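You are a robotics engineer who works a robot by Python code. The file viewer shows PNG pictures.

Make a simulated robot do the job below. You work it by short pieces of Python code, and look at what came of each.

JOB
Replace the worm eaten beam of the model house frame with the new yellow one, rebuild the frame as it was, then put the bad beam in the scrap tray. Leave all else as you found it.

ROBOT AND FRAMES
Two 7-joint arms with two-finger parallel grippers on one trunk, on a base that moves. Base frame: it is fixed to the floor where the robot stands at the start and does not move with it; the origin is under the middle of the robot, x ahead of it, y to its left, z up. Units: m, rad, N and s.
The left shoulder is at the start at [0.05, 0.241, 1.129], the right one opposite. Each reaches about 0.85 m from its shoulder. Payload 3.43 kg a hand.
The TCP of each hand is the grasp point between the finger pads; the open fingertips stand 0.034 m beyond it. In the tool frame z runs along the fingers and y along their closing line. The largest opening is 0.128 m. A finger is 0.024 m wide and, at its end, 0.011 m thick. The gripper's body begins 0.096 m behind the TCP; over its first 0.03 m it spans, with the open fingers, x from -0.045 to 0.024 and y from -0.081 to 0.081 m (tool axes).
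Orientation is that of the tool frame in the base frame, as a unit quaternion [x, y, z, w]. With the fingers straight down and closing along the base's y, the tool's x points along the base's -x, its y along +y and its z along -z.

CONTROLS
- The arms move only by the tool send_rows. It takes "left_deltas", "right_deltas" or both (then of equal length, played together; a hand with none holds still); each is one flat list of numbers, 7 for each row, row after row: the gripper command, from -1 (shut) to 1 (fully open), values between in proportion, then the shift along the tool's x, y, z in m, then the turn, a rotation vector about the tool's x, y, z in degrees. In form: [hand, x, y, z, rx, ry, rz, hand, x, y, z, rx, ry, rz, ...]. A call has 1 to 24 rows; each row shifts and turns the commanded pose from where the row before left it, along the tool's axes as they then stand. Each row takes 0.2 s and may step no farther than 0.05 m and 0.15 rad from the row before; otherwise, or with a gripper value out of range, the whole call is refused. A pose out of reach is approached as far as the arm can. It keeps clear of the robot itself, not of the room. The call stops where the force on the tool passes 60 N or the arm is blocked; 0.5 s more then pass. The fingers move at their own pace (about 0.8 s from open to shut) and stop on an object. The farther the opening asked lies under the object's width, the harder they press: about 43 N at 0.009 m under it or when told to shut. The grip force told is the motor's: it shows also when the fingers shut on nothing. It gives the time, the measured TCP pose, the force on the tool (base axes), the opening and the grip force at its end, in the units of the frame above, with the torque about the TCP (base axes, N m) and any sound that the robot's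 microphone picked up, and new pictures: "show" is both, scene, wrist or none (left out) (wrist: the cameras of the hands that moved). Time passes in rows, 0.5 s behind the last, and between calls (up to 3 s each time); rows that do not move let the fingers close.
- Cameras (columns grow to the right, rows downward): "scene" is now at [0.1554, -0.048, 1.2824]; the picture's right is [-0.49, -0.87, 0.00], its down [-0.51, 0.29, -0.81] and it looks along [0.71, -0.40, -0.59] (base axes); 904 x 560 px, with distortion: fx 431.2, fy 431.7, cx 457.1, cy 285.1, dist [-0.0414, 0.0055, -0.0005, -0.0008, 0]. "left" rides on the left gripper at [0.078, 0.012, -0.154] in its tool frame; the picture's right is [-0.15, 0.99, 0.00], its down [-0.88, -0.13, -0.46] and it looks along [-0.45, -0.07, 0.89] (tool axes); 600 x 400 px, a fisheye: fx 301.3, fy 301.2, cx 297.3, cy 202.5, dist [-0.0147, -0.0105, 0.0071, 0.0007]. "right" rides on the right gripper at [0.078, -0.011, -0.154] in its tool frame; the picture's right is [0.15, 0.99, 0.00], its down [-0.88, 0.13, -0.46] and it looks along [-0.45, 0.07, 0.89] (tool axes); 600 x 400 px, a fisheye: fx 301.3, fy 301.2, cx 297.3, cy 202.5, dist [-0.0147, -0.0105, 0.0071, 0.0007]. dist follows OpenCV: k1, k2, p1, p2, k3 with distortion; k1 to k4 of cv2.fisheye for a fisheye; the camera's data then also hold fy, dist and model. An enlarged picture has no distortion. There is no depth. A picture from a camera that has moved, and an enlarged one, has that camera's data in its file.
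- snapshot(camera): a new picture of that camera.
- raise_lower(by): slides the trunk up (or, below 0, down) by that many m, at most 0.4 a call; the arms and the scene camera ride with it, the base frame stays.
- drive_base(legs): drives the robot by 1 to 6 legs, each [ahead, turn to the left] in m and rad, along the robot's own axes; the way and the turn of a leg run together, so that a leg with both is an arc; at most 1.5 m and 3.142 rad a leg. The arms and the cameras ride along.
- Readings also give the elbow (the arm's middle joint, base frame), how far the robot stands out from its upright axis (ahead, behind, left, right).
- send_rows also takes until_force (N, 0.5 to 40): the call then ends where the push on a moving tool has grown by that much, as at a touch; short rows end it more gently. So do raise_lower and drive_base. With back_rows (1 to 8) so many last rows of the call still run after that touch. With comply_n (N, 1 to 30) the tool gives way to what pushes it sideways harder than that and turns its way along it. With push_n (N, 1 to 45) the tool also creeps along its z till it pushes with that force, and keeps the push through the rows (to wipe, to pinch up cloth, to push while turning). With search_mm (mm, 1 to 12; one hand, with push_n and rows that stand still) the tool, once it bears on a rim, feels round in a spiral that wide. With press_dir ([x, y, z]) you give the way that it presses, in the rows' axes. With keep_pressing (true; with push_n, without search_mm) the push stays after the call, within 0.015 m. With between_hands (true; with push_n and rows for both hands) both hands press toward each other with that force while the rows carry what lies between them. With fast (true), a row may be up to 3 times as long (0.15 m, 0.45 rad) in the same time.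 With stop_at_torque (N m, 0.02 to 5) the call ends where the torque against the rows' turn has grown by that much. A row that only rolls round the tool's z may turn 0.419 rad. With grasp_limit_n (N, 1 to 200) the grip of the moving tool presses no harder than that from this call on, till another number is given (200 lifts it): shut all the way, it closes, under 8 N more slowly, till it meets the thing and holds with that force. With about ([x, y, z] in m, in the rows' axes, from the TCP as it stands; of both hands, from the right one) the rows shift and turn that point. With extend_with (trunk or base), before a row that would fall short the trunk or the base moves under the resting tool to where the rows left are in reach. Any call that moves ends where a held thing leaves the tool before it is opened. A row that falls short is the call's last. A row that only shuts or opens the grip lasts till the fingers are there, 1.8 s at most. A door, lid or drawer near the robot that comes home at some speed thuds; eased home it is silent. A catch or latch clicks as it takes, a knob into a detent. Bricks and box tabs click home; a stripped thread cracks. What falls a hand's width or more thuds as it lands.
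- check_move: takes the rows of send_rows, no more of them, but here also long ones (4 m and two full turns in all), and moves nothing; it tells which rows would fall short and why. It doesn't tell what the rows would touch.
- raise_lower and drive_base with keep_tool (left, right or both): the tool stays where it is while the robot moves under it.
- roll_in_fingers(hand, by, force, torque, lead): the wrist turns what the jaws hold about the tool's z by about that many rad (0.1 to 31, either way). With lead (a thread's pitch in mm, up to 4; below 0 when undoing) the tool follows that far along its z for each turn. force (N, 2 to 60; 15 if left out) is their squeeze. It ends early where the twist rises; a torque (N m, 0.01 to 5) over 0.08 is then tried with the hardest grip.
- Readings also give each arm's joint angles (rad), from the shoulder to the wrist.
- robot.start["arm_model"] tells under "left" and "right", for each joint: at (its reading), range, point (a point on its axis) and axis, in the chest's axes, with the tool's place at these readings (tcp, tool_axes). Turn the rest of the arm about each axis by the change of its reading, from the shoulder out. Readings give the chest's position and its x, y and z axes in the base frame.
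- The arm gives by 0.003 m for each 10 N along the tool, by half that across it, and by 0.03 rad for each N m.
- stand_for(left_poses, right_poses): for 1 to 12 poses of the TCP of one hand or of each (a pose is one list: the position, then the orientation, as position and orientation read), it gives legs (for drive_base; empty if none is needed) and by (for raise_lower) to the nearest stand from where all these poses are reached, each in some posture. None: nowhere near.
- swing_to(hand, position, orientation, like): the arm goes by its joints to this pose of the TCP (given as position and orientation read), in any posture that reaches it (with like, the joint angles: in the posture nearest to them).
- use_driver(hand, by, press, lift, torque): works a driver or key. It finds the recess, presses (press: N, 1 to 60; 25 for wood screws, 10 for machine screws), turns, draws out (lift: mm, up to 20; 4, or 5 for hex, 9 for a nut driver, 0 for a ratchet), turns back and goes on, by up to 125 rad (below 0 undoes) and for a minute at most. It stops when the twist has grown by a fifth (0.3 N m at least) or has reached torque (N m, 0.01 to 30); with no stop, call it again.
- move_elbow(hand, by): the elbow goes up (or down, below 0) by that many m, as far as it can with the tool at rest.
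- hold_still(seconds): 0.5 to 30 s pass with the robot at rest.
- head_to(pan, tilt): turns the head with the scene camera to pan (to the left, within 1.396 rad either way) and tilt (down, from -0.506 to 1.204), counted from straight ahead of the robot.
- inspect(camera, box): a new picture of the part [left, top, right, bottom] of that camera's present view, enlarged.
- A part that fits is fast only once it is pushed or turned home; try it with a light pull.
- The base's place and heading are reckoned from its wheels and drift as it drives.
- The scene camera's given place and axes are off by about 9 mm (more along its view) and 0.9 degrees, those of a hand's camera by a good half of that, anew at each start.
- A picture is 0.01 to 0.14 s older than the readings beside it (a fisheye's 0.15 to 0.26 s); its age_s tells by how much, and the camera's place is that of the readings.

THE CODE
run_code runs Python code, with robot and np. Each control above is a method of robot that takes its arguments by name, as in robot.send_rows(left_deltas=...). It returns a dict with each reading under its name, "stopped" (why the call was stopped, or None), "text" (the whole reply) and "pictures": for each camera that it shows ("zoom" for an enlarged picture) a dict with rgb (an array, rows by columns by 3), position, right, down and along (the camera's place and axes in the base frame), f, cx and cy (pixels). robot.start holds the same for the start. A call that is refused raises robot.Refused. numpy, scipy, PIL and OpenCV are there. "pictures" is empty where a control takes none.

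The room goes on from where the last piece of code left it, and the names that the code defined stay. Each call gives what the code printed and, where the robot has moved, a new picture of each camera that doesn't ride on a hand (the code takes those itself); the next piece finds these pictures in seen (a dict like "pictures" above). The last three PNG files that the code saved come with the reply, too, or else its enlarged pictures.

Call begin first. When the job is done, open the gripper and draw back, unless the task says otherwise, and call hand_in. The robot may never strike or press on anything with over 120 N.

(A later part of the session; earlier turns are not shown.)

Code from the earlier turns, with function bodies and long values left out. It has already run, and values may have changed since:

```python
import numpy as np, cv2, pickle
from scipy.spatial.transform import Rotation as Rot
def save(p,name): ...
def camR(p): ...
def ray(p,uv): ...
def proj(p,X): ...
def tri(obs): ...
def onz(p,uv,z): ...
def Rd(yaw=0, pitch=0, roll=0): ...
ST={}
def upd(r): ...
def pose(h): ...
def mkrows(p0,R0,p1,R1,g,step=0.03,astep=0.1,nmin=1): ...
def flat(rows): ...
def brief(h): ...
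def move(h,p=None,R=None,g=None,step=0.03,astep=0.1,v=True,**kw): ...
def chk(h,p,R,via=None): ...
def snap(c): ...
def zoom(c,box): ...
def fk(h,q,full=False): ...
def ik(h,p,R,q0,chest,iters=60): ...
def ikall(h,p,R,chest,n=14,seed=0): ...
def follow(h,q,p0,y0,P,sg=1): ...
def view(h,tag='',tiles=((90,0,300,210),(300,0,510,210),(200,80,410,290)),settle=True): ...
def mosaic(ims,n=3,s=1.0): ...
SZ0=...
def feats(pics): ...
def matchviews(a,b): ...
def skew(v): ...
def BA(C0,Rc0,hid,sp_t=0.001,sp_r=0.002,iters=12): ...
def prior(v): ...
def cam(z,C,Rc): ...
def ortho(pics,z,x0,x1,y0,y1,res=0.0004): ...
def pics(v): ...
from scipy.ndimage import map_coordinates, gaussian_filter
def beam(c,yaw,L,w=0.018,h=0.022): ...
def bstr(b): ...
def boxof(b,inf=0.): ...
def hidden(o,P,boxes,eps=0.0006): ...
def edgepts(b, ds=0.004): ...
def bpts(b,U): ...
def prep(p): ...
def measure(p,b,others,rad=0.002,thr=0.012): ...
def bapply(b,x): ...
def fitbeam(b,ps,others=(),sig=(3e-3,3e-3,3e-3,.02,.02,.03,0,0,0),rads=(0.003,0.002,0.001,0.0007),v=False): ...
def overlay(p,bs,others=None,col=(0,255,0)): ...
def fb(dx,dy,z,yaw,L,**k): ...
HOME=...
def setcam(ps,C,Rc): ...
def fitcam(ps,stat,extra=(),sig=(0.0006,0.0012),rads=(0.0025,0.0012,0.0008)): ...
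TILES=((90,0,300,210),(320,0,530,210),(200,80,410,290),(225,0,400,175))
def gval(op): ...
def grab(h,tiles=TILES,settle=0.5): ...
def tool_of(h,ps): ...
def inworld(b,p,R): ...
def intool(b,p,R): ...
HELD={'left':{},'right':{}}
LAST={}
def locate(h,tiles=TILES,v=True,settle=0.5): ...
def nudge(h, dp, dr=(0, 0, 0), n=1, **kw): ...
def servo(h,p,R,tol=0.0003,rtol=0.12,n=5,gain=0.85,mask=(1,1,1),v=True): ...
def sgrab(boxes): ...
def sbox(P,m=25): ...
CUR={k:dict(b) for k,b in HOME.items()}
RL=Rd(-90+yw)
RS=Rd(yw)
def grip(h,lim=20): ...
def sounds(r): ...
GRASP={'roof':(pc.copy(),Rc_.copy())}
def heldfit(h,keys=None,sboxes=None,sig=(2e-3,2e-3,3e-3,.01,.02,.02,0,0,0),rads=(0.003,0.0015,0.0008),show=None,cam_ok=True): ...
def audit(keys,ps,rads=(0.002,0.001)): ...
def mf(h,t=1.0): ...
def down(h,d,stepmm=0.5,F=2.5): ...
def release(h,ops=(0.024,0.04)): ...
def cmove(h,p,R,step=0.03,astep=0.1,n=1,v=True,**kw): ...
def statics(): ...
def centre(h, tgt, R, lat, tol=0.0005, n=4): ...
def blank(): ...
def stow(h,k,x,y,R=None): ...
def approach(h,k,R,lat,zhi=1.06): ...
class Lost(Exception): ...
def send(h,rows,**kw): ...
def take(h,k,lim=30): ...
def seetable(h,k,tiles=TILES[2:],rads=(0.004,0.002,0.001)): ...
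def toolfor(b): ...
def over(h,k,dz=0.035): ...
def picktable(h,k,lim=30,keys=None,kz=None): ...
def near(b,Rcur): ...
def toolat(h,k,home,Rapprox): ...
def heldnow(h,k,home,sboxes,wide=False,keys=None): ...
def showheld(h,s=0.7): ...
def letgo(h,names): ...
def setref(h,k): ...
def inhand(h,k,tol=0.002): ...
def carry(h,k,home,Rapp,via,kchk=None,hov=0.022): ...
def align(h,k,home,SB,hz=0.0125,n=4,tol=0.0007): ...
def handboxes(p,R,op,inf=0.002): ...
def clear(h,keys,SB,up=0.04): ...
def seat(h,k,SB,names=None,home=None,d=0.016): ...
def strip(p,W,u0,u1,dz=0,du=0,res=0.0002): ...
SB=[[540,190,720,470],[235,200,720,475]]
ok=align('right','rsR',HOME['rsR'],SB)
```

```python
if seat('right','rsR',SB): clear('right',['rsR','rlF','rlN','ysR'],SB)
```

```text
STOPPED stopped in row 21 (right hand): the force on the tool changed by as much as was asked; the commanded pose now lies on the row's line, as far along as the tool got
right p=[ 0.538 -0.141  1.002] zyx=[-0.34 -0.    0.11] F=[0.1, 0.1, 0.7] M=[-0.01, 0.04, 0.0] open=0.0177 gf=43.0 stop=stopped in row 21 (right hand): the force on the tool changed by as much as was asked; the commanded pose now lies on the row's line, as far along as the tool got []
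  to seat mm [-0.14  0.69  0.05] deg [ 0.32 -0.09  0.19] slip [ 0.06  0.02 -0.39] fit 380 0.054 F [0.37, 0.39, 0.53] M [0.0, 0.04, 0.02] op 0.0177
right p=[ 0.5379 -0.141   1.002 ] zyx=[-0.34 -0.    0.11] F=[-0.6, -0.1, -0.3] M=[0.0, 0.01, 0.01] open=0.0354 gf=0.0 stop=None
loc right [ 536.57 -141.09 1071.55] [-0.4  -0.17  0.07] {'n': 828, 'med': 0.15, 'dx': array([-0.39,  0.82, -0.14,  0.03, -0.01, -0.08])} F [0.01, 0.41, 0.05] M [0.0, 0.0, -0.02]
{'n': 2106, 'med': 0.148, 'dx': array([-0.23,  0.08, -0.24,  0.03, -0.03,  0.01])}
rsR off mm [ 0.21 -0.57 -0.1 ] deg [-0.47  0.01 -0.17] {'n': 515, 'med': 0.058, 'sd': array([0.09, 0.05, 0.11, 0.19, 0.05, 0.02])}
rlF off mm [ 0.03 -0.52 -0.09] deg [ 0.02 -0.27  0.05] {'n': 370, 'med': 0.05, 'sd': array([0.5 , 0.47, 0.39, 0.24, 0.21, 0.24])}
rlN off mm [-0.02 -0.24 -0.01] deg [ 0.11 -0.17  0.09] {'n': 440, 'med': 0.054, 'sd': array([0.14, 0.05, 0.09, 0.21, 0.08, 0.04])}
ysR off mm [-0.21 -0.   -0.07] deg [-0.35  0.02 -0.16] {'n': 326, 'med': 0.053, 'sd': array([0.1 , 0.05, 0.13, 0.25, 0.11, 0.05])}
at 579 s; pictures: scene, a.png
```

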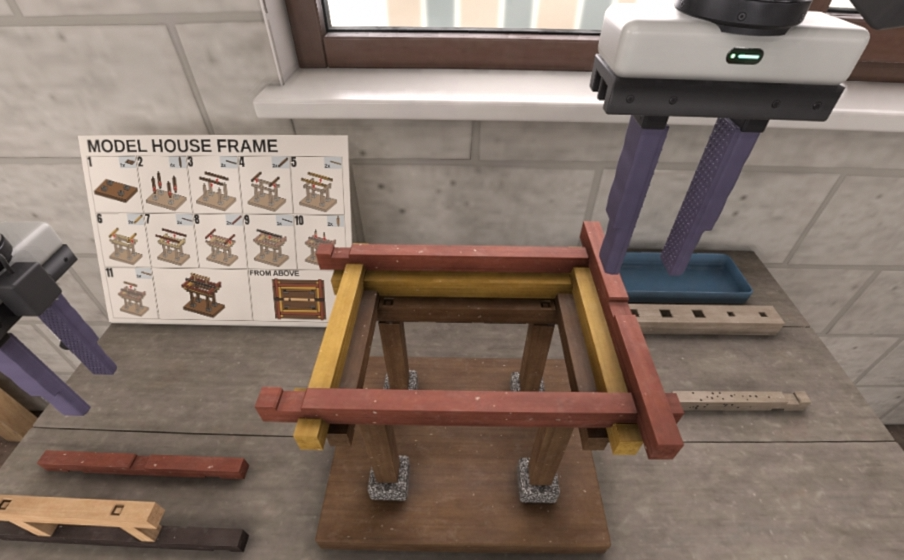

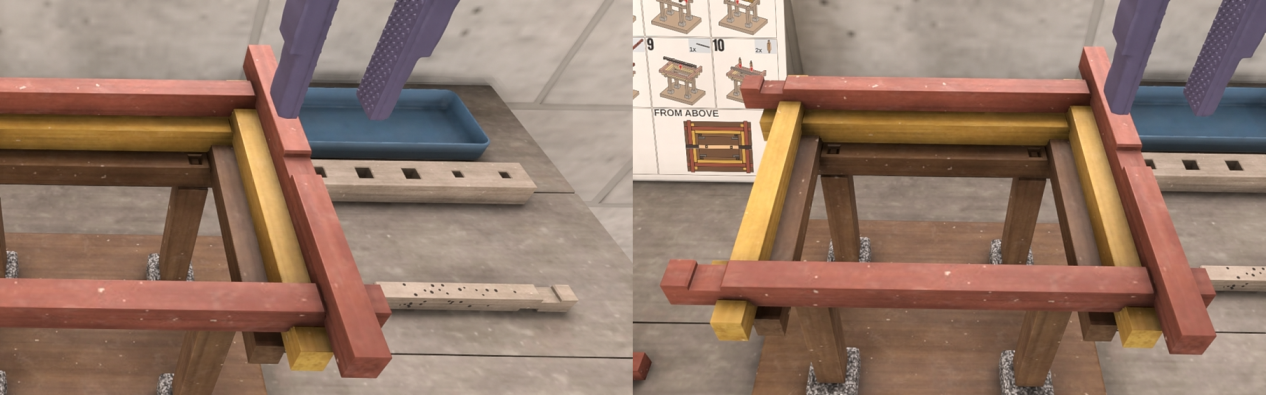

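```python
move('right',[0.56,-0.40,1.05],Rd(-45),v=False)
move('right',[0.58,-0.42,0.92],RL)
b,pt,Rt=over('left','rsL')
picktable('left','rsL',lim=200)
setref('left','rsL');inhand('left','rsL')
blank()
```

```text
right p=[ 0.58   -0.4201  0.9241] zyx=[-90.    -0.41  -0.24] F=[0.0, 0.3, 0.5] M=[0.03, -0.03, 0.01] open=0.0392 gf=0.0 stop=None
left p=[0.5016 0.4029 0.7897] zyx=[-90.41   0.08   0.24] F=[0.0, -0.1, 0.6] M=[-0.01, -0.01, -0.01] open=0.0395 gf=0.0 stop=None
  see rsL c=[501.  398.7 740.6] yaw=-90.38 pitch=0.10 roll=-0.14 L=259.6 w=17.8 h=21.6 {'n': 77, 'med': 0.01, 'sd': array([0.21, 0.09, 0.7 , 0.11, 0.11, 0.06])}
left p=[0.4996 0.3967 0.7561] zyx=[-90.41   0.08   0.24] F=[0.1, 0.2, 0.2] M=[0.0, 0.02, 0.02] open=0.0395 gf=0.1 stop=None
  see rsL c=[500.5 398.7 740.6] yaw=-90.35 pitch=0.10 roll=-0.14 L=259.6 w=17.8 h=21.6 {'n': 57, 'med': 0.012, 'sd': array([3.  , 0.1 , 0.7 , 0.11, 0.11, 0.07])}
  err [ 1.24  2.36 -0.59] [-0.18 -0.03  0.09]
  see rsL c=[501.1 398.7 740.6] yaw=-90.34 pitch=0.10 roll=-0.14 L=259.6 w=17.8 h=21.6 {'n': 58, 'med': 0.01, 'sd': array([3.  , 0.11, 0.7 , 0.11, 0.11, 0.07])}
  err [-0.19 -0.72 -1.12] [-0.12  0.05  0.06]
left p=[0.5011 0.3987 0.7567] zyx=[-90.4   -0.     0.16] F=[-0.6, 0.1, 0.0] M=[0.03, 0.0, 0.02] open=0.0175 gf=42.8 stop=None mean [0.13, -0.11, 0.02]
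  see rsL c=[501.4 398.7 740.6] yaw=-90.33 pitch=0.10 roll=-0.14 L=259.6 w=17.8 h=21.6 {'n': 56, 'med': 0.01, 'sd': array([3.  , 0.11, 0.7 , 0.11, 0.11, 0.07])}
  in hand rsL c=[-0.7  0.1 16. ] yaw=179.92 pitch=0.02 roll=179.82 L=259.6 w=17.8 h=21.6
[ 0.21 -0.07 -0.63] left p=[0.5011 0.3996 0.7686] zyx=[-90.4   -0.     0.16] F=[0.7, 0.0, -0.7] M=[0.01, 0.0, 0.01] open=0.0175 gf=42.8 stop=None
[-0.07  0.08 -0.57] left p=[0.5006 0.3987 0.798 ] zyx=[-90.4   -0.     0.16] F=[-0.5, 0.0, -0.9] M=[0.03, 0.01, 0.0] open=0.0175 gf=42.9 stop=None
  in-hand slip mm 0.0 corr 0.94 (at 0: 0.94) Fz -0.26 op 0.0175 gf 43.1
at 597 s; pictures: scene, z.png
```

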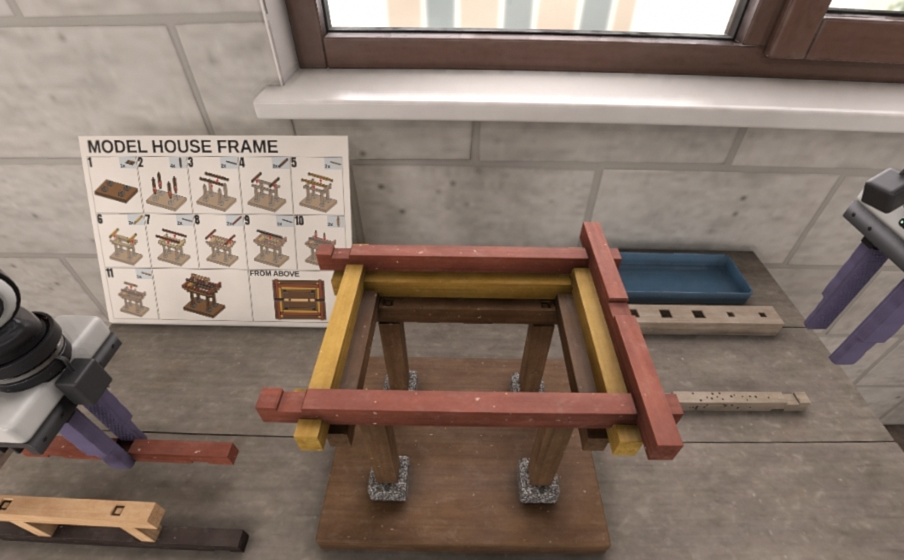

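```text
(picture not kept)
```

```python
carry('left','rsL',HOME['rsL'],RS,[([0.56,0.38,1.055],RL),([0.55,0.22,1.055],RL),([0.545,0.15,1.055],None)])
SB=[[220,190,400,470],[220,200,705,475]]
dp,dr=heldnow('left','rsL',HOME['rsL'],SB,wide=True)
showheld('left')
```

```text
in-hand slip mm 0.0 corr 0.94 (at 0: 0.94) Fz -0.67 op 0.0175 gf 42.8
  in-hand slip mm 0.0 corr 0.93 (at 0: 0.93) Fz -0.55 op 0.0175 gf 43.2
  in-hand slip mm 0.0 corr 0.87 (at 0: 0.87) Fz -0.84 op 0.0175 gf 43.1
  in-hand slip mm 0.0 corr 0.86 (at 0: 0.86) Fz -0.41 op 0.0175 gf 42.7
left p=[0.5401 0.1297 1.0275] zyx=[-0.23  0.11  0.57] F=[0.5, -0.2, -0.2] M=[-0.03, -0.02, 0.01] open=0.0175 gf=42.7 stop=None
  to seat mm [ -0.16   0.73 -23.49] deg [-0.66  0.05 -0.21] slip [-0.95  0.06  0.27] fit 384 0.069 F [0.1, -0.27, -0.31] M [0.02, -0.03, 0.0] op 0.0175
at 611 s; pictures: scene, a.png
```

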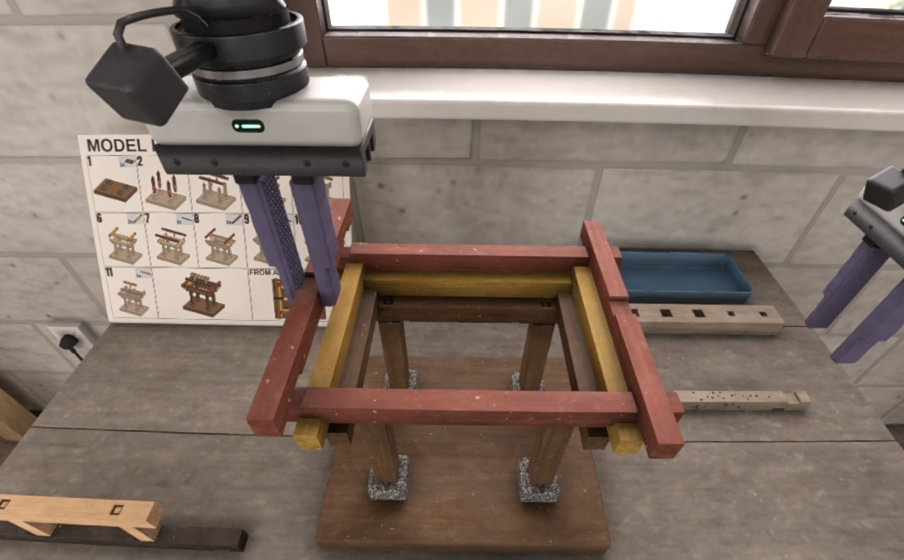

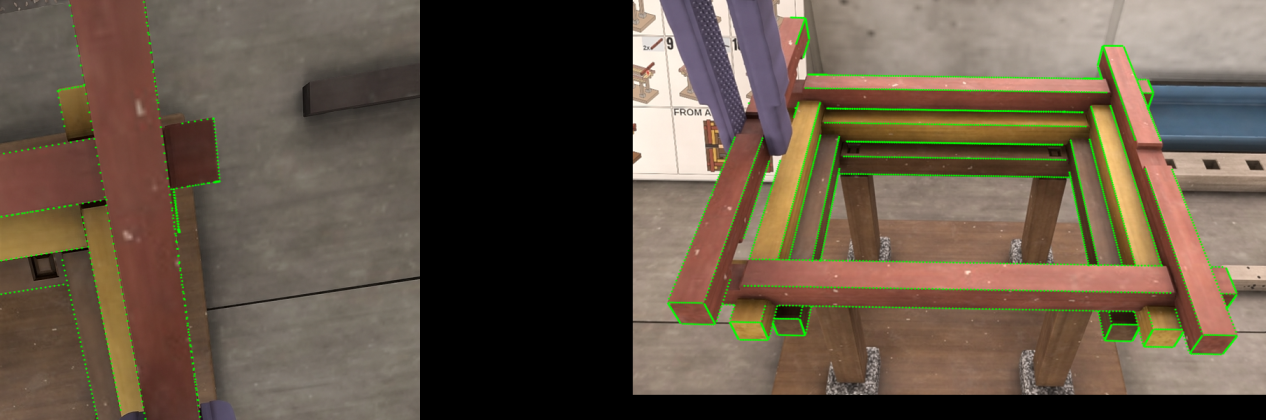

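```python
ok=align('left','rsL',HOME['rsL'],SB);print(ok)
blank()
```

```text
to seat mm [ -0.17   0.71 -23.55] deg [-0.92  0.06 -0.2 ] slip [ 0.   -0.01 -0.06] fit 385 0.064 F [-0.09, 0.32, -0.4] M [-0.01, 0.0, 0.0] op 0.0175
  to seat mm [ -0.1   -0.19 -11.46] deg [-0.62  0.06 -0.17] slip [-0.08 -0.07 -0.1 ] fit 390 0.065 F [-0.23, 0.42, -0.63] M [0.01, -0.03, 0.03] op 0.0175
  to seat mm [ -0.11   0.61 -12.31] deg [-0.19  0.05  0.31] slip [0.05 0.06 0.1 ] fit 394 0.067 F [-0.51, -0.3, -0.52] M [0.01, 0.0, -0.01] op 0.0175
  to seat mm [ -0.32   0.53 -12.96] deg [-0.21  0.1   0.33] slip [ 0.17 -0.04  0.12] fit 395 0.054 F [-0.16, -0.13, -0.72] M [-0.02, 0.02, -0.02] op 0.0175
  to seat mm [ -0.4    0.12 -11.42] deg [-0.29  0.08 -0.16] slip [-0.2   0.09 -0.02] fit 392 0.063 F [0.19, -0.01, -0.87] M [0.02, 0.02, 0.0] op 0.0175
True
at 617 s; pictures: scene, z.png
```

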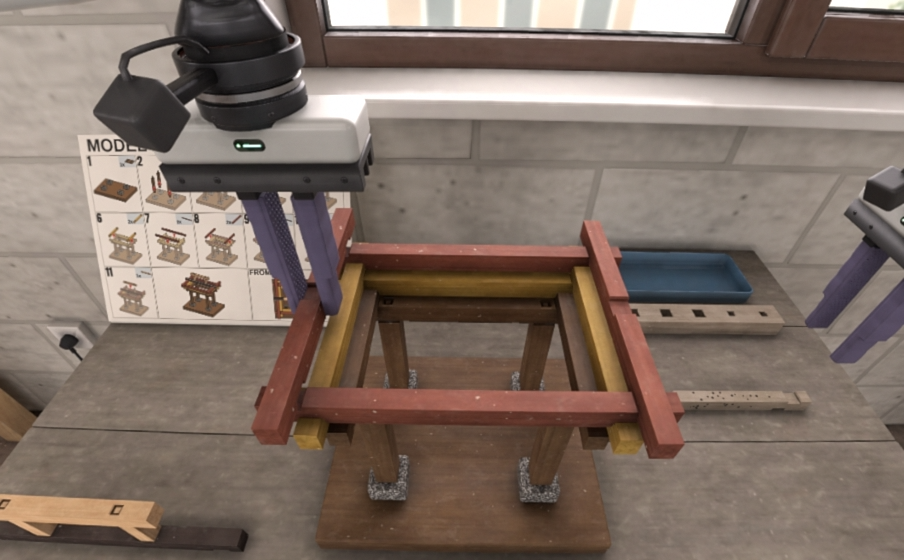

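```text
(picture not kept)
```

```python
if seat('left','rsL',SB,d=0.0145): clear('left',['rsL','rsR','rlF','rlN'],SB)
```

```text
STOPPED stopped in row 23 (left hand): the force on the tool changed by as much as was asked; the commanded pose now lies on the row's line, as far along as the tool got
left p=[0.5393 0.1308 1.0045] zyx=[-0.34  0.23 -0.57] F=[0.0, 0.0, 0.4] M=[0.0, 0.03, -0.04] open=0.0175 gf=43.5 stop=stopped in row 23 (left hand): the force on the tool changed by as much as was asked; the commanded pose now lies on the row's line, as far along as the tool got []
  to seat mm [ 0.08 -0.25 -0.06] deg [-0.19  0.06 -0.06] slip [ 0.18 -0.05 -0.16] fit 388 0.073 F [0.53, -0.14, 0.49] M [0.01, 0.01, -0.04] op 0.0175
left p=[0.5393 0.1308 1.0045] zyx=[-0.34  0.23 -0.57] F=[0.5, -0.1, -0.4] M=[0.02, -0.03, 0.01] open=0.0357 gf=0.1 stop=None
loc left [ 539.62  130.55 1075.08] [-0.28  0.13 -0.58] {'n': 804, 'med': 0.143, 'dx': array([-0.47, -0.02,  0.3 , -0.03, -0.02,  0.03])} F [-0.02, 0.24, 0.24] M [-0.03, -0.01, 0.04]
{'n': 2240, 'med': 0.116, 'dx': array([-0.19,  0.3 , -0.48, -0.  , -0.04, -0.03])}
rsL off mm [-0.1   0.06  0.03] deg [ 0.58 -0.03  0.05] {'n': 498, 'med': 0.061, 'sd': array([0.08, 0.05, 0.1 , 0.2 , 0.05, 0.03])}
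rsR off mm [ 0.1  -0.13  0.03] deg [-0.57  0.07 -0.03] {'n': 252, 'med': 0.05, 'sd': array([0.2 , 0.15, 0.25, 0.26, 0.1 , 0.05])}
rlF off mm [ 0.25 -0.19 -0.21] deg [ 0.11 -0.3   0.1 ] {'n': 384, 'med': 0.056, 'sd': array([0.23, 0.21, 0.17, 0.25, 0.16, 0.18])}
rlN off mm [ 0.13  0.01 -0.2 ] deg [-0.11 -0.15 -0.08] {'n': 436, 'med': 0.06, 'sd': array([0.13, 0.06, 0.1 , 0.22, 0.08, 0.04])}
at 628 s; pictures: scene, a.png
```

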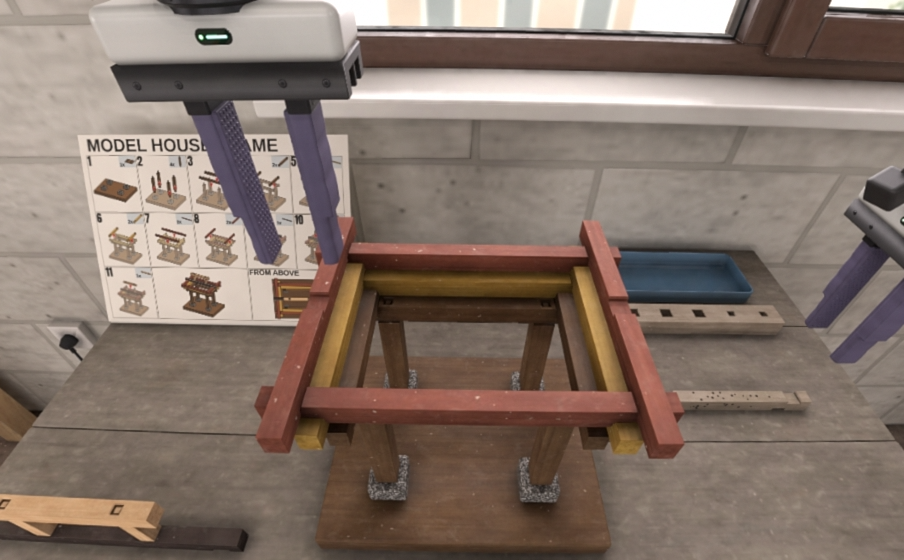

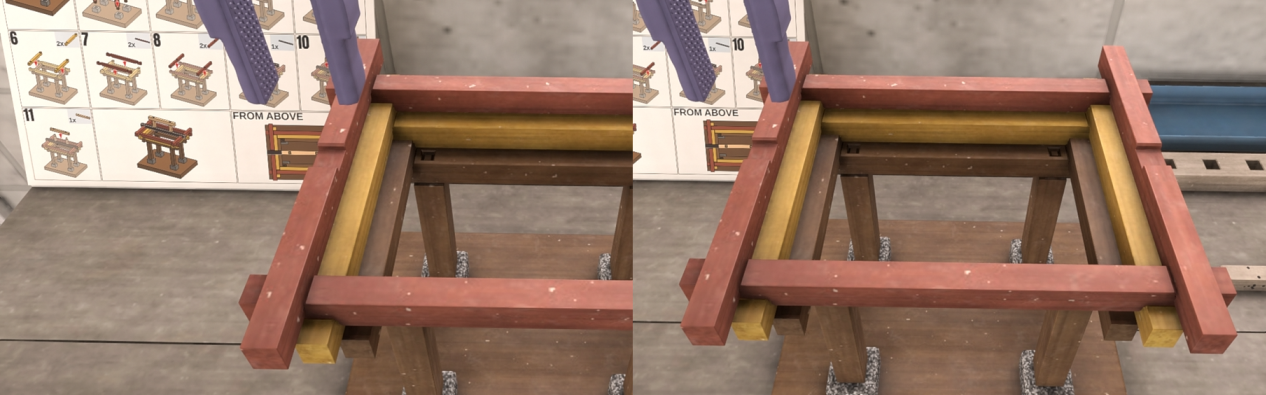

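```python
move('left',[0.50,0.38,1.05],RL,v=False)
move('left',[0.42,0.40,0.93],RL,v=False)
tgt,R=toolfor(CUR['black']);print(tgt)
move('left',[tgt[0],tgt[1],0.865],R,step=0.015)
b,pt,Rt=seetable('left','ridge',tiles=TILES[2:])
d=b['c']-CUR['ridge']['c'];print(d*1e3)
b2,info=fitbeam(CUR['black'],LAST['left'][0],[boxof(b,0.001)],sig=(3e-3,3e-3,7e-4,.002,.002,.02,0,0,0));print(bstr(b2),info)
save(mosaic([overlay(p,[b,b2]) for p in LAST['left'][0]]+[snap('left')],3,0.8),'a.png')
```

```text
[0.4193 0.4015 0.7553]
left p=[0.4191 0.4038 0.8644] zyx=[-90.65   0.08  -0.08] F=[0.2, -0.1, 0.2] M=[-0.03, -0.01, -0.04] open=0.0395 gf=0.1 stop=None
  see ridge c=[419.  400.6 812.4] yaw=89.57 pitch=0.01 roll=0.19 L=189.6 w=17.8 h=21.6 {'n': 73, 'med': 0.007, 'sd': array([0.66, 0.09, 0.69, 0.11, 0.11, 0.07])}
[-0.5512 -0.9052  0.0478]
c=[419.7 401.5 740.3] yaw=89.70 pitch=0.00 roll=0.19 L=319.6 w=17.8 h=21.6 {'n': 14, 'med': 0.05, 'sd': array([3.  , 1.11, 0.7 , 0.11, 0.11, 0.53])}
at 635 s; pictures: scene, a.png
```

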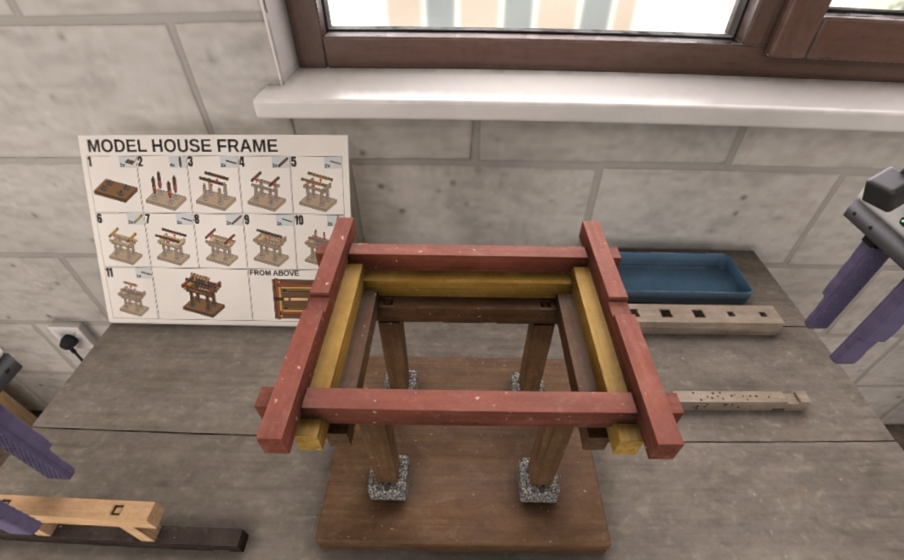

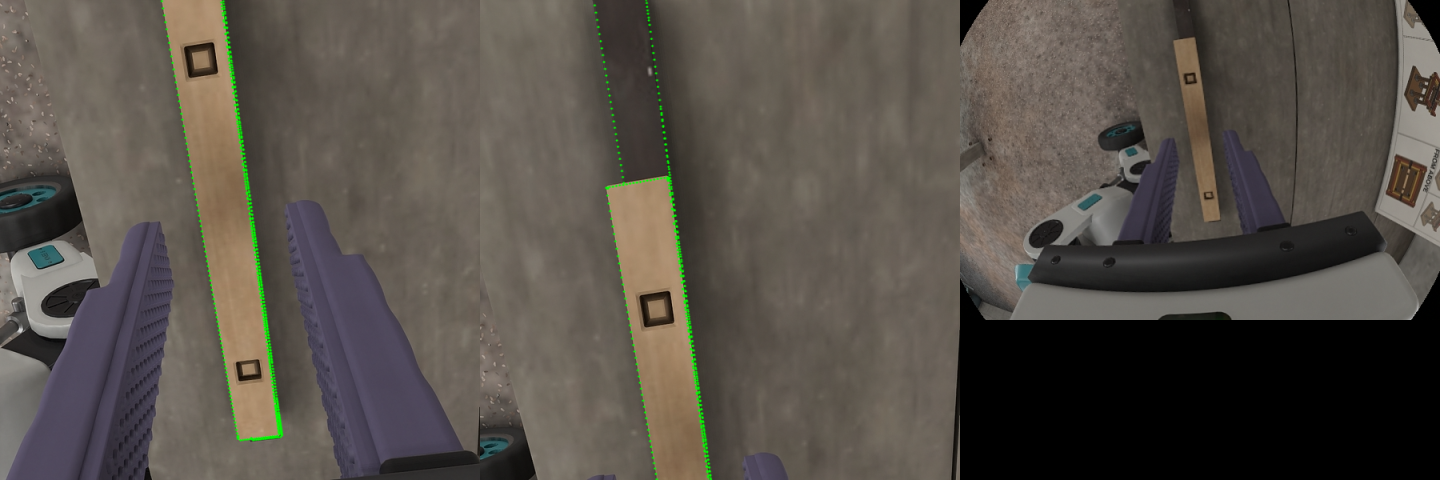

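```python
def roofpose(b):
    return dict(CUR['black'],c=b['c']-b['R'][:,2]*0.072,R=b['R'])
tgt,R=toolfor(roofpose(b));tgt[2]=0.7565
nudge('left',tgt+[0,0,0.012]-pt,np.degrees(Rot.from_matrix(R@Rt.T).as_rotvec())*0.6,n=8,until_force=3);print(brief('left'))
assert not ST['stopped']
for i in range(5):
    b,pt,Rt=seetable('left','ridge',rads=(0.003,0.001))
    tgt,R=toolfor(roofpose(b));tgt[2]=0.756;tgt[0]=b['c'][0]
    dp=tgt-pt;dr=np.degrees(Rot.from_matrix(R@Rt.T).as_rotvec());print('  err',np.round(dp*1e3,2),np.round(dr,2))
    if (abs(dp[0])<0.0006 and abs(dp[1])<0.0015 and abs(dp[2])<0.0012 and np.abs(dr).max()<0.4) or i==4: break
    nudge('left',dp*0.85,dr*0.6,n=4,until_force=3)
save(mosaic([overlay(p,[b]) for p in LAST['left'][0]],2,0.7),'a.png')
```

```text
left p=[0.418  0.3981 0.7678] zyx=[-90.32   0.08  -0.08] F=[0.6, -0.3, -0.3] M=[-0.02, -0.02, 0.01] open=0.0395 gf=0.0 stop=None
  see ridge c=[419.1 400.9 812.3] yaw=89.68 pitch=0.00 roll=0.19 L=189.6 w=17.8 h=21.6 {'n': 47, 'med': 0.006, 'sd': array([0.18, 0.18, 0.7 , 0.11, 0.11, 0.15])}
  err [  0.97   2.15 -11.65] [ 0.15 -0.06  0.07]
  see ridge c=[419.1 400.9 812.3] yaw=89.73 pitch=0.00 roll=0.19 L=189.6 w=17.8 h=21.6 {'n': 43, 'med': 0.006, 'sd': array([0.17, 0.22, 0.7 , 0.11, 0.11, 0.18])}
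  err [-0.65 -0.18 -1.55] [0.1  0.   0.09]
  see ridge c=[419.3 400.8 812.3] yaw=89.71 pitch=0.00 roll=0.19 L=189.6 w=17.8 h=21.6 {'n': 41, 'med': 0.005, 'sd': array([0.17, 0.22, 0.7 , 0.11, 0.11, 0.19])}
  err [ 0.52 -2.29 -0.13] [ 0.13 -0.04  0.07]
  see ridge c=[419.1 400.6 812.3] yaw=89.65 pitch=0.00 roll=0.19 L=189.6 w=17.8 h=21.6 {'n': 42, 'med': 0.006, 'sd': array([0.19, 0.21, 0.7 , 0.11, 0.11, 0.18])}
  err [0.07 1.3  0.73] [-0.47  0.04  0.08]
  see ridge c=[419.5 401.1 812.3] yaw=89.68 pitch=0.00 roll=0.19 L=189.6 w=17.8 h=21.6 {'n': 43, 'med': 0.005, 'sd': array([0.17, 0.21, 0.7 , 0.11, 0.11, 0.18])}
  err [ 0.28 -0.66  0.08] [0.06 0.04 0.04]
at 646 s; pictures: scene, a.png
```

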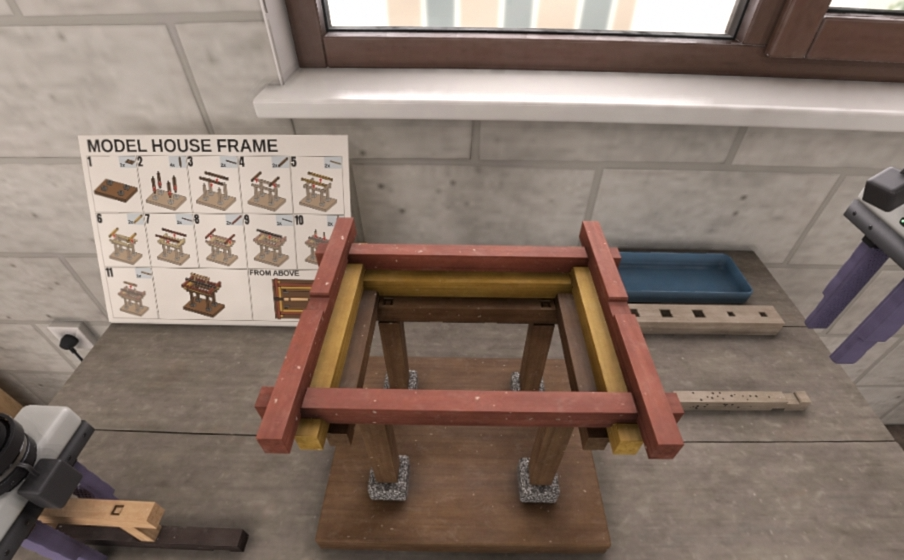

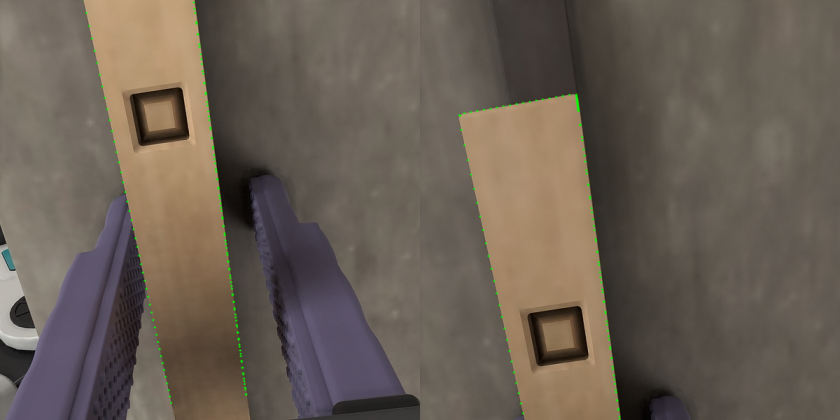

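```python
grip('left',20);grip('left',200)
b,pt,Rt=seetable('left','ridge',rads=(0.002,0.001))
HELD['left']={'ridge':intool(b,pt,Rt),'black':intool(roofpose(b),pt,Rt)}
for k in HELD['left']: print(bstr(HELD['left'][k]))
setref('left','ridge')
nudge('left',[0,0,0.008],n=5);print(mf('left',2),brief('left'))
nudge('left',[0,0,0.025],n=6);print(mf('left',2),brief('left'))
inhand('left','ridge')
upd(robot.head_to(pan=0.75,tilt=0.8))
pt,Rt=pose('left');Wd=[inworld(x,pt,Rt) for x in HELD['left'].values()]
bx=sbox(np.concatenate([bpts(x,edgepts(x)[0]) for x in Wd]),12);z=sgrab([bx])[0]
save(overlay(z,Wd),'a.png')
```

```text
left p=[0.4186 0.4016 0.7562] zyx=[-90.32  -0.08   0.08] F=[0.0, -0.4, 0.5] M=[0.02, -0.01, 0.02] open=0.0177 gf=16.7 stop=None mean [0.03, -0.4, 0.01]
left p=[0.4186 0.4016 0.7562] zyx=[-90.32  -0.08   0.08] F=[0.3, 0.1, 0.3] M=[0.01, 0.03, 0.0] open=0.0175 gf=42.6 stop=None mean [-0.05, -0.23, -0.21]
  see ridge c=[419.3 401.1 812.3] yaw=89.66 pitch=0.00 roll=0.19 L=189.6 w=17.8 h=21.6 {'n': 37, 'med': 0.004, 'sd': array([0.17, 0.3 , 0.7 , 0.11, 0.11, 0.26])}
c=[ -0.7   0.1 -56.4] yaw=-0.01 pitch=0.05 roll=-179.78 L=189.6 w=17.8 h=21.6
c=[-0.6 -0.2 15.6] yaw=-0.01 pitch=0.05 roll=-179.78 L=319.6 w=17.8 h=21.6
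[-0.26 -0.11 -1.63] left p=[0.418  0.4015 0.7647] zyx=[-90.32  -0.08   0.08] F=[-1.0, 0.4, -2.3] M=[-0.03, 0.0, 0.02] open=0.0175 gf=42.4 stop=None
[ 0.19 -0.05 -1.59] left p=[0.4211 0.4011 0.7887] zyx=[-90.32  -0.08   0.08] F=[-1.0, -0.7, -2.3] M=[0.01, -0.02, 0.0] open=0.0175 gf=42.6 stop=None
  in-hand slip mm 0.0 corr 0.99 (at 0: 0.99) Fz -1.59 op 0.0175 gf 42.7
at 660 s; pictures: scene, a.png
```

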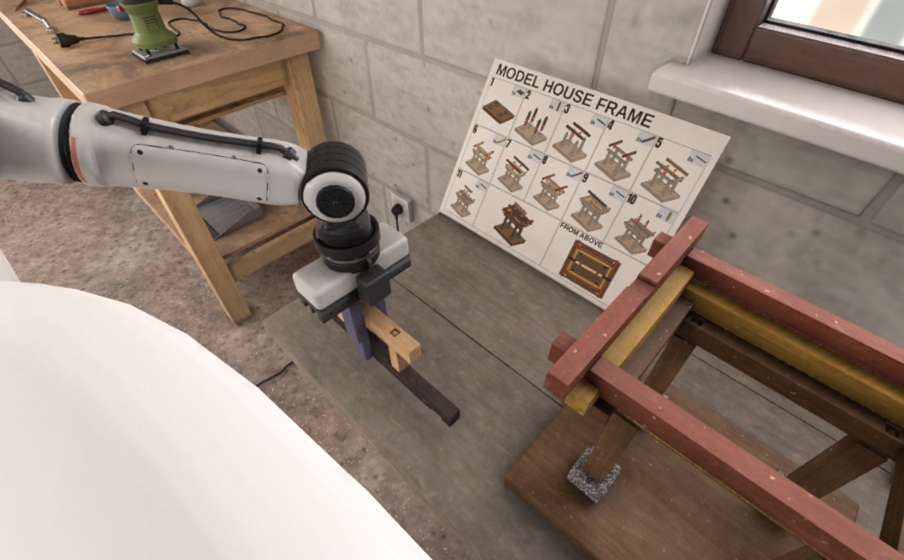

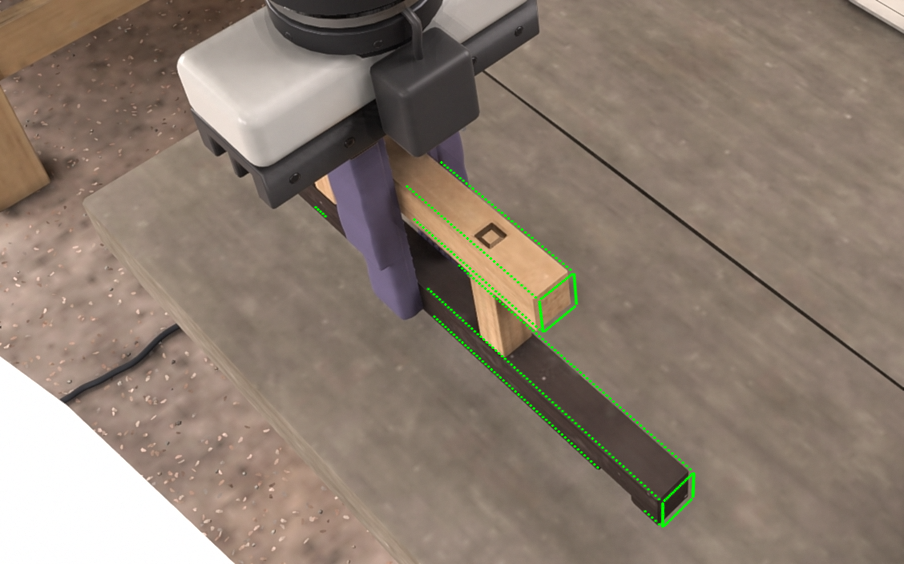

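```python
upd(robot.head_to(pan=0,tilt=0.75))
carry('left','black',HOME['black'],RL,[([0.50,0.40,0.88],RL),([0.54,0.40,1.065],RL),([0.54,0.15,1.065],None)],kchk='ridge')
SB=[[250,170,450,340],[490,170,690,340],[235,170,705,470]]
dp,dr=heldnow('left','black',HOME['black'],SB,wide=True)
o=heldfit('left',sboxes=SB)
showheld('left',0.9)
```

```text
in-hand slip mm 0.0 corr 0.98 (at 0: 0.98) Fz -1.63 op 0.0175 gf 43.1
  in-hand slip mm 0.0 corr 0.96 (at 0: 0.96) Fz -1.47 op 0.0175 gf 42.7
  in-hand slip mm 0.0 corr 0.89 (at 0: 0.89) Fz -1.4 op 0.0175 gf 42.7
  in-hand slip mm 0.0 corr 0.87 (at 0: 0.87) Fz -1.36 op 0.0175 gf 43.2
left p=[ 0.5397 -0.0038  1.0387] zyx=[-90.16  -0.08   0.57] F=[-0.1, -0.1, -1.8] M=[-0.01, 0.02, 0.0] open=0.0175 gf=42.9 stop=None
  to seat mm [ -1.83   0.54 -21.81] deg [-0.54 -0.28 -0.14] slip [ 0.76 -0.17 -0.03] fit 475 0.065 F [0.13, 0.35, -1.46] M [0.01, 0.0, 0.01] op 0.0175
 held ridge c=[ 540.2   -5.  1094.3] yaw=89.77 pitch=-0.49 roll=0.11 L=189.6 w=17.8 h=21.6 {'n': 317, 'med': 0.063, 'sd': array([0.08, 0.12, 0.09, 0.32, 0.08, 0.11])} slip mm [-0.9   0.31 -0.07]
 held black c=[ 540.8   -4.7 1022.4] yaw=89.84 pitch=-0.56 roll=0.42 L=319.6 w=17.8 h=21.6 {'n': 476, 'med': 0.062, 'sd': array([0.15, 0.11, 0.1 , 0.22, 0.07, 0.08])} slip mm [ 0.03 -0.02 -0.02]
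at 674 s; pictures: scene, a.png
```

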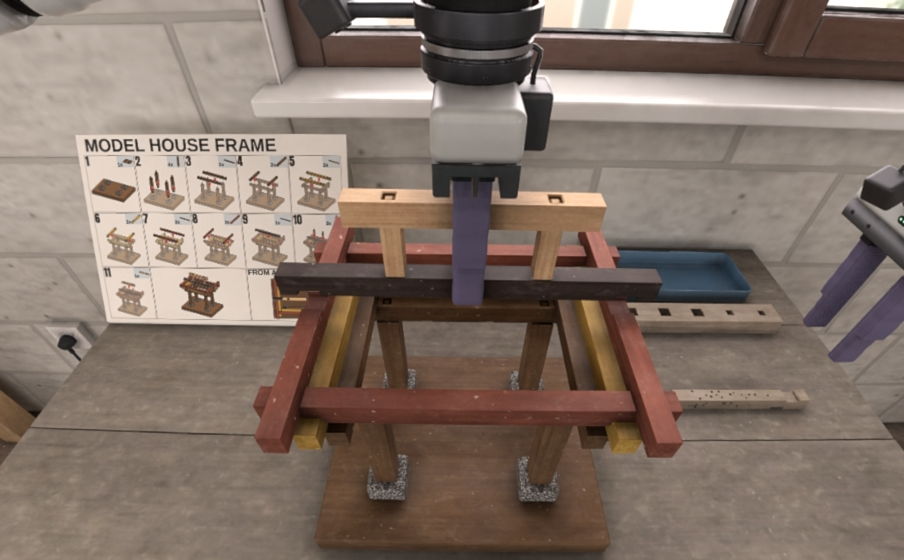

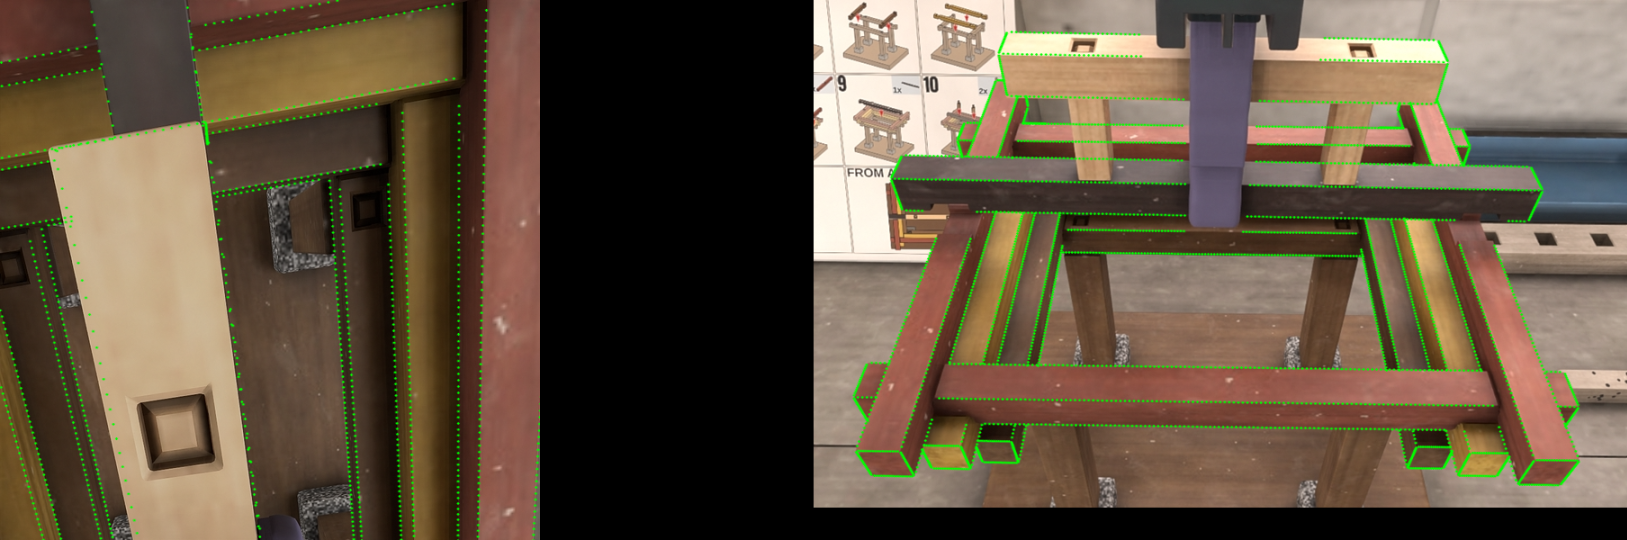

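```python
HB=dict(HOME['black'],c=HOME['black']['c']+[0.0005,0,0])
SB=[[250,170,690,340],[235,170,705,470]]
ok=align('left','black',HB,SB,n=4,tol=0.0006);print(ok,LAST['left'][1]*1e3,GRASP['roof'][0]*1e3)
blank()
```

```text
to seat mm [ -1.41   0.61 -21.83] deg [-0.58 -0.21 -0.18] slip [ 0.11 -0.03 -0.05] fit 473 0.07 F [-0.26, 0.06, -1.74] M [0.0, -0.01, 0.01] op 0.0175
  to seat mm [ -0.83   0.12 -13.86] deg [-0.12 -0.12 -0.2 ] slip [ 0.01 -0.05  0.09] fit 479 0.068 F [-0.08, -0.15, -1.81] M [0.01, -0.03, -0.02] op 0.0175
  to seat mm [  0.64   0.21 -13.08] deg [-0.13  0.06 -0.21] slip [-0.01  0.02 -0.08] fit 478 0.071 F [-0.4, 0.01, -1.31] M [0.01, -0.01, -0.04] op 0.0175
  to seat mm [  0.46  -0.29 -11.82] deg [-0.11  0.03 -0.2 ] slip [-0.02  0.02 -0.  ] fit 479 0.081 F [-0.04, 0.15, -1.41] M [0.0, 0.03, 0.07] op 0.0175
True [ 538.2954   -2.9487 1028.0947] [ 539.0713   -4.757  1016.0005]
at 679 s; pictures: scene, z.png
```

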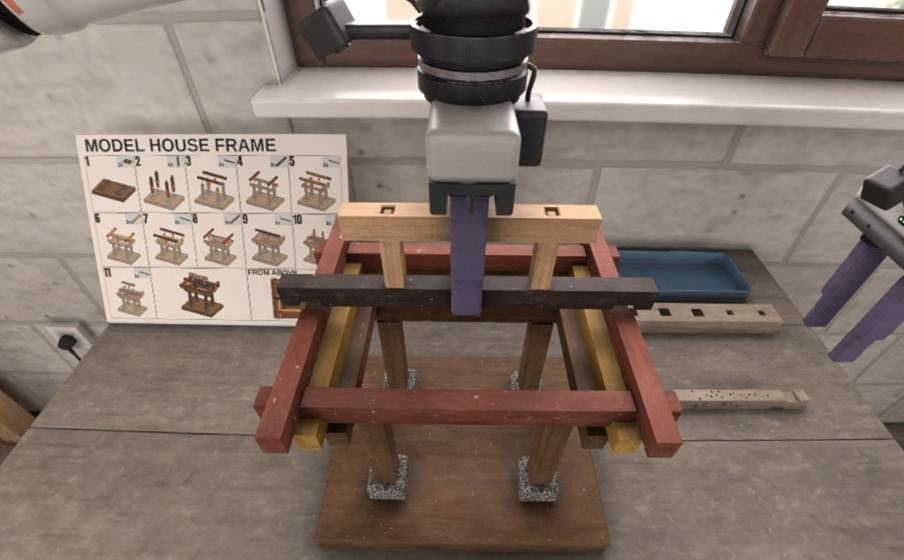

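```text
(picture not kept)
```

```python
ok=seat('left','black',SB,names={'black':'black','ridge':'ridge'},home=HB,d=0.0145);print(ok)
if ok:
    print(mf('left'));locate('left');SZ=sgrab(SB);print(fitcam(SZ,statics())[2]);audit(['ridge','black','rsL','rsR'],SZ+LAST['left'][0]);save(SZ[0],'a.png')
```

```text
STOPPED stopped in row 22 (left hand): the force on the tool changed by as much as was asked; the commanded pose now lies on the row's line, as far along as the tool got
left p=[ 0.5381 -0.003   1.017 ] zyx=[-90.65  -0.08  -0.08] F=[-0.7, -0.1, -0.4] M=[0.06, 0.02, 0.06] open=0.0175 gf=42.9 stop=stopped in row 22 (left hand): the force on the tool changed by as much as was asked; the commanded pose now lies on the row's line, as far along as the tool got []
  to seat mm [ 0.62 -0.02  0.18] deg [-0.09 -0.03  0.08] slip [-0.    0.08  0.06] fit 474 0.076 F [0.31, 0.33, 0.13] M [0.07, 0.01, 0.03] op 0.0175
left p=[ 0.5385 -0.0031  1.017 ] zyx=[-90.65   0.08  -0.08] F=[0.0, -0.2, -0.3] M=[0.02, 0.0, 0.01] open=0.0364 gf=0.0 stop=None
True
[-0.15  0.07  0.11]
loc left [ 538.45   -3.41 1016.01] [-90.61  -0.05   0.06] {'n': 1434, 'med': 0.113, 'dx': array([-0.4 , -0.63, -0.51, -0.01, -0.08,  0.04])} F [-0.16, 0.29, -0.1] M [0.0, 0.01, -0.02]
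{'n': 2310, 'med': 0.152, 'dx': array([ 0.24,  0.15, -0.1 , -0.07,  0.03,  0.07])}
ridge off mm [-0.04  0.2  -0.08] deg [ 0.01 -0.56 -0.16] {'n': 322, 'med': 0.073, 'sd': array([0.09, 0.11, 0.09, 0.35, 0.09, 0.11])}
black off mm [ 0.38 -0.01 -0.16] deg [ 0.08  0.07 -0.06] {'n': 472, 'med': 0.069, 'sd': array([0.16, 0.11, 0.11, 0.24, 0.08, 0.08])}
rsL off mm [ 0.32  0.05 -0.01] deg [ 0.14 -0.01  0.05] {'n': 468, 'med': 0.064, 'sd': array([0.11, 0.06, 0.14, 0.16, 0.07, 0.03])}
rsR off mm [-0.61 -0.1  -0.27] deg [-0.52  0.3  -0.17] {'n': 263, 'med': 0.046, 'sd': array([0.51, 0.48, 0.92, 0.26, 0.4 , 0.21])}
at 688 s; pictures: scene, a.png
```

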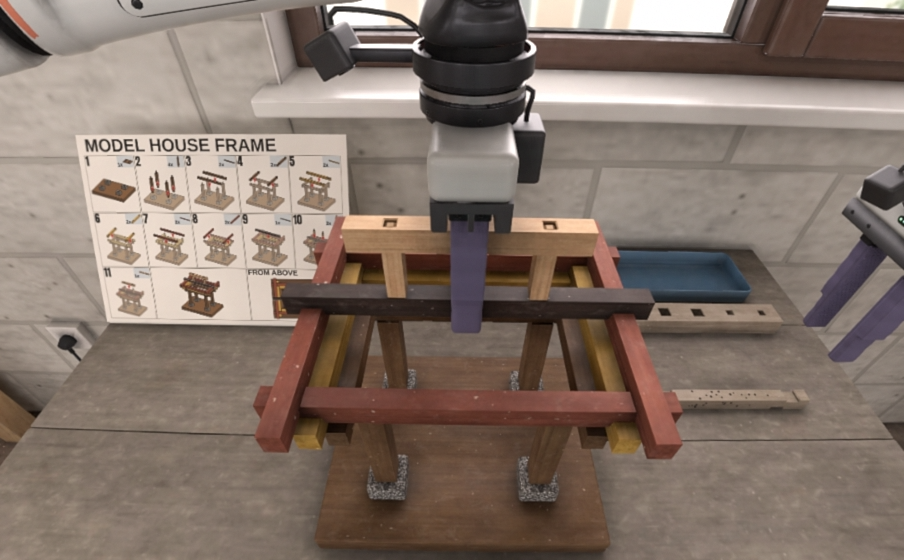

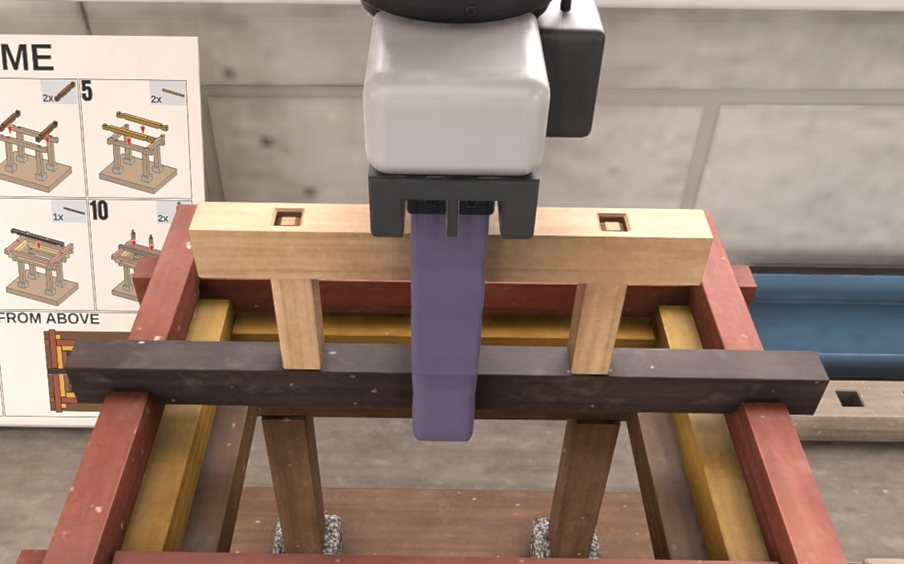

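```python
release('left',(0.05,))
nudge('left',[0,0,0.125],n=12);print(brief('left'))
locate('left');A1=LAST['left'][0]
move('left',[0.54,0.17,1.15],Rd(-20));locate('left');A2=LAST['left'][0]
move('left',[0.52,0.36,1.12],Rd(-20))
SZ=sgrab([[240,195,700,480],[240,205,420,460],[530,205,700,465],[550,365,700,465],[510,210,670,330]]);print(fitcam(SZ,statics())[2])
audit(['ridge','black','rsL','rsR','rlN','rlF','ysL','ysR','ylN','ylF'],SZ+A1+A2)
save(mosaic([SZ0['all'],SZ[0]],2),'a.png');save(mosaic(SZ[3:],2),'b.png')
```

```text
left p=[ 0.5385 -0.0031  1.017 ] zyx=[-90.65   0.08  -0.08] F=[-0.2, 0.4, 0.0] M=[0.01, -0.02, 0.0] open=0.0504 gf=0.1 stop=None
left p=[ 0.5385 -0.0042  1.141 ] zyx=[-90.65   0.    -0.  ] F=[0.2, -0.2, -0.1] M=[0.03, 0.0, -0.01] open=0.0504 gf=0.1 stop=None
loc left [ 538.55   -2.91 1141.27] [-90.59  -0.04   0.02] {'n': 2170, 'med': 0.135, 'dx': array([-0.26, -0.37, -0.03,  0.01, -0.  ,  0.04])} F [0.25, -0.19, -0.12] M [0.06, -0.01, 0.01]
left p=[0.5386 0.1715 1.1474] zyx=[-20.15  -0.3   -0.29] F=[0.0, 0.0, 0.1] M=[-0.03, -0.01, 0.02] open=0.0504 gf=0.1 stop=None
loc left [ 539.15  171.44 1148.18] [-20.14  -0.4   -0.09] {'n': 1370, 'med': 0.15, 'dx': array([-0.29,  0.01,  0.16, -0.03, -0.06,  0.14])} F [-0.26, 0.0, 0.13] M [0.03, -0.02, 0.04]
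left p=[0.5192 0.3592 1.123 ] zyx=[-19.81   0.23   0.04] F=[0.3, -0.4, 0.7] M=[0.0, -0.04, 0.0] open=0.0504 gf=0.1 stop=None
{'n': 3795, 'med': 0.136, 'dx': array([ 0.29,  0.79, -0.13, -0.1 ,  0.03,  0.1 ])}
ridge off mm [-0.03  0.25 -0.06] deg [-0.05 -0.68 -0.24] {'n': 670, 'med': 0.054, 'sd': array([0.06, 0.05, 0.05, 0.22, 0.05, 0.05])}
black off mm [0.24 0.05 0.  ] deg [ 0.04  0.38 -0.1 ] {'n': 1045, 'med': 0.08, 'sd': array([0.05, 0.07, 0.07, 0.15, 0.03, 0.03])}
rsL off mm [0.31 0.04 0.04] deg [ 0.08 -0.04  0.05] {'n': 1006, 'med': 0.063, 'sd': array([0.06, 0.02, 0.07, 0.12, 0.05, 0.01])}
rsR off mm [-0.53 -0.16 -0.39] deg [-0.43  0.29 -0.16] {'n': 577, 'med': 0.062, 'sd': array([0.11, 0.21, 0.39, 0.19, 0.2 , 0.11])}
rlN off mm [-0.07 -0.24  0.05] deg [-0.02  0.29 -0.06] {'n': 996, 'med': 0.078, 'sd': array([0.06, 0.03, 0.05, 0.13, 0.04, 0.02])}
rlF off mm [-0.13  0.09 -0.08] deg [-0.07 -0.25 -0.13] {'n': 890, 'med': 0.088, 'sd': array([0.07, 0.05, 0.07, 0.16, 0.05, 0.03])}
ysL off mm [-0.01 -0.34 -0.12] deg [ 0.73 -0.03 -0.07] {'n': 351, 'med': 0.039, 'sd': array([0.1 , 0.04, 0.13, 0.24, 0.1 , 0.03])}
ysR off mm [-0.1   0.03  0.29] deg [-0.52  0.09 -0.05] {'n': 321, 'med': 0.073, 'sd': array([0.1 , 0.19, 0.41, 0.23, 0.26, 0.11])}
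ylN off mm [ 0.3  -0.12 -0.16] deg [0.37 0.64 0.02] {'n': 247, 'med': 0.044, 'sd': array([0.54, 0.63, 2.87, 0.24, 0.38, 0.1 ])}
ylF off mm [ 0.07 -0.24 -0.06] deg [-0.1  -0.01 -0.  ] {'n': 394, 'med': 0.053, 'sd': array([0.13, 0.06, 0.12, 0.19, 0.1 , 0.06])}
at 698 s; pictures: scene, a.png, b.png
```

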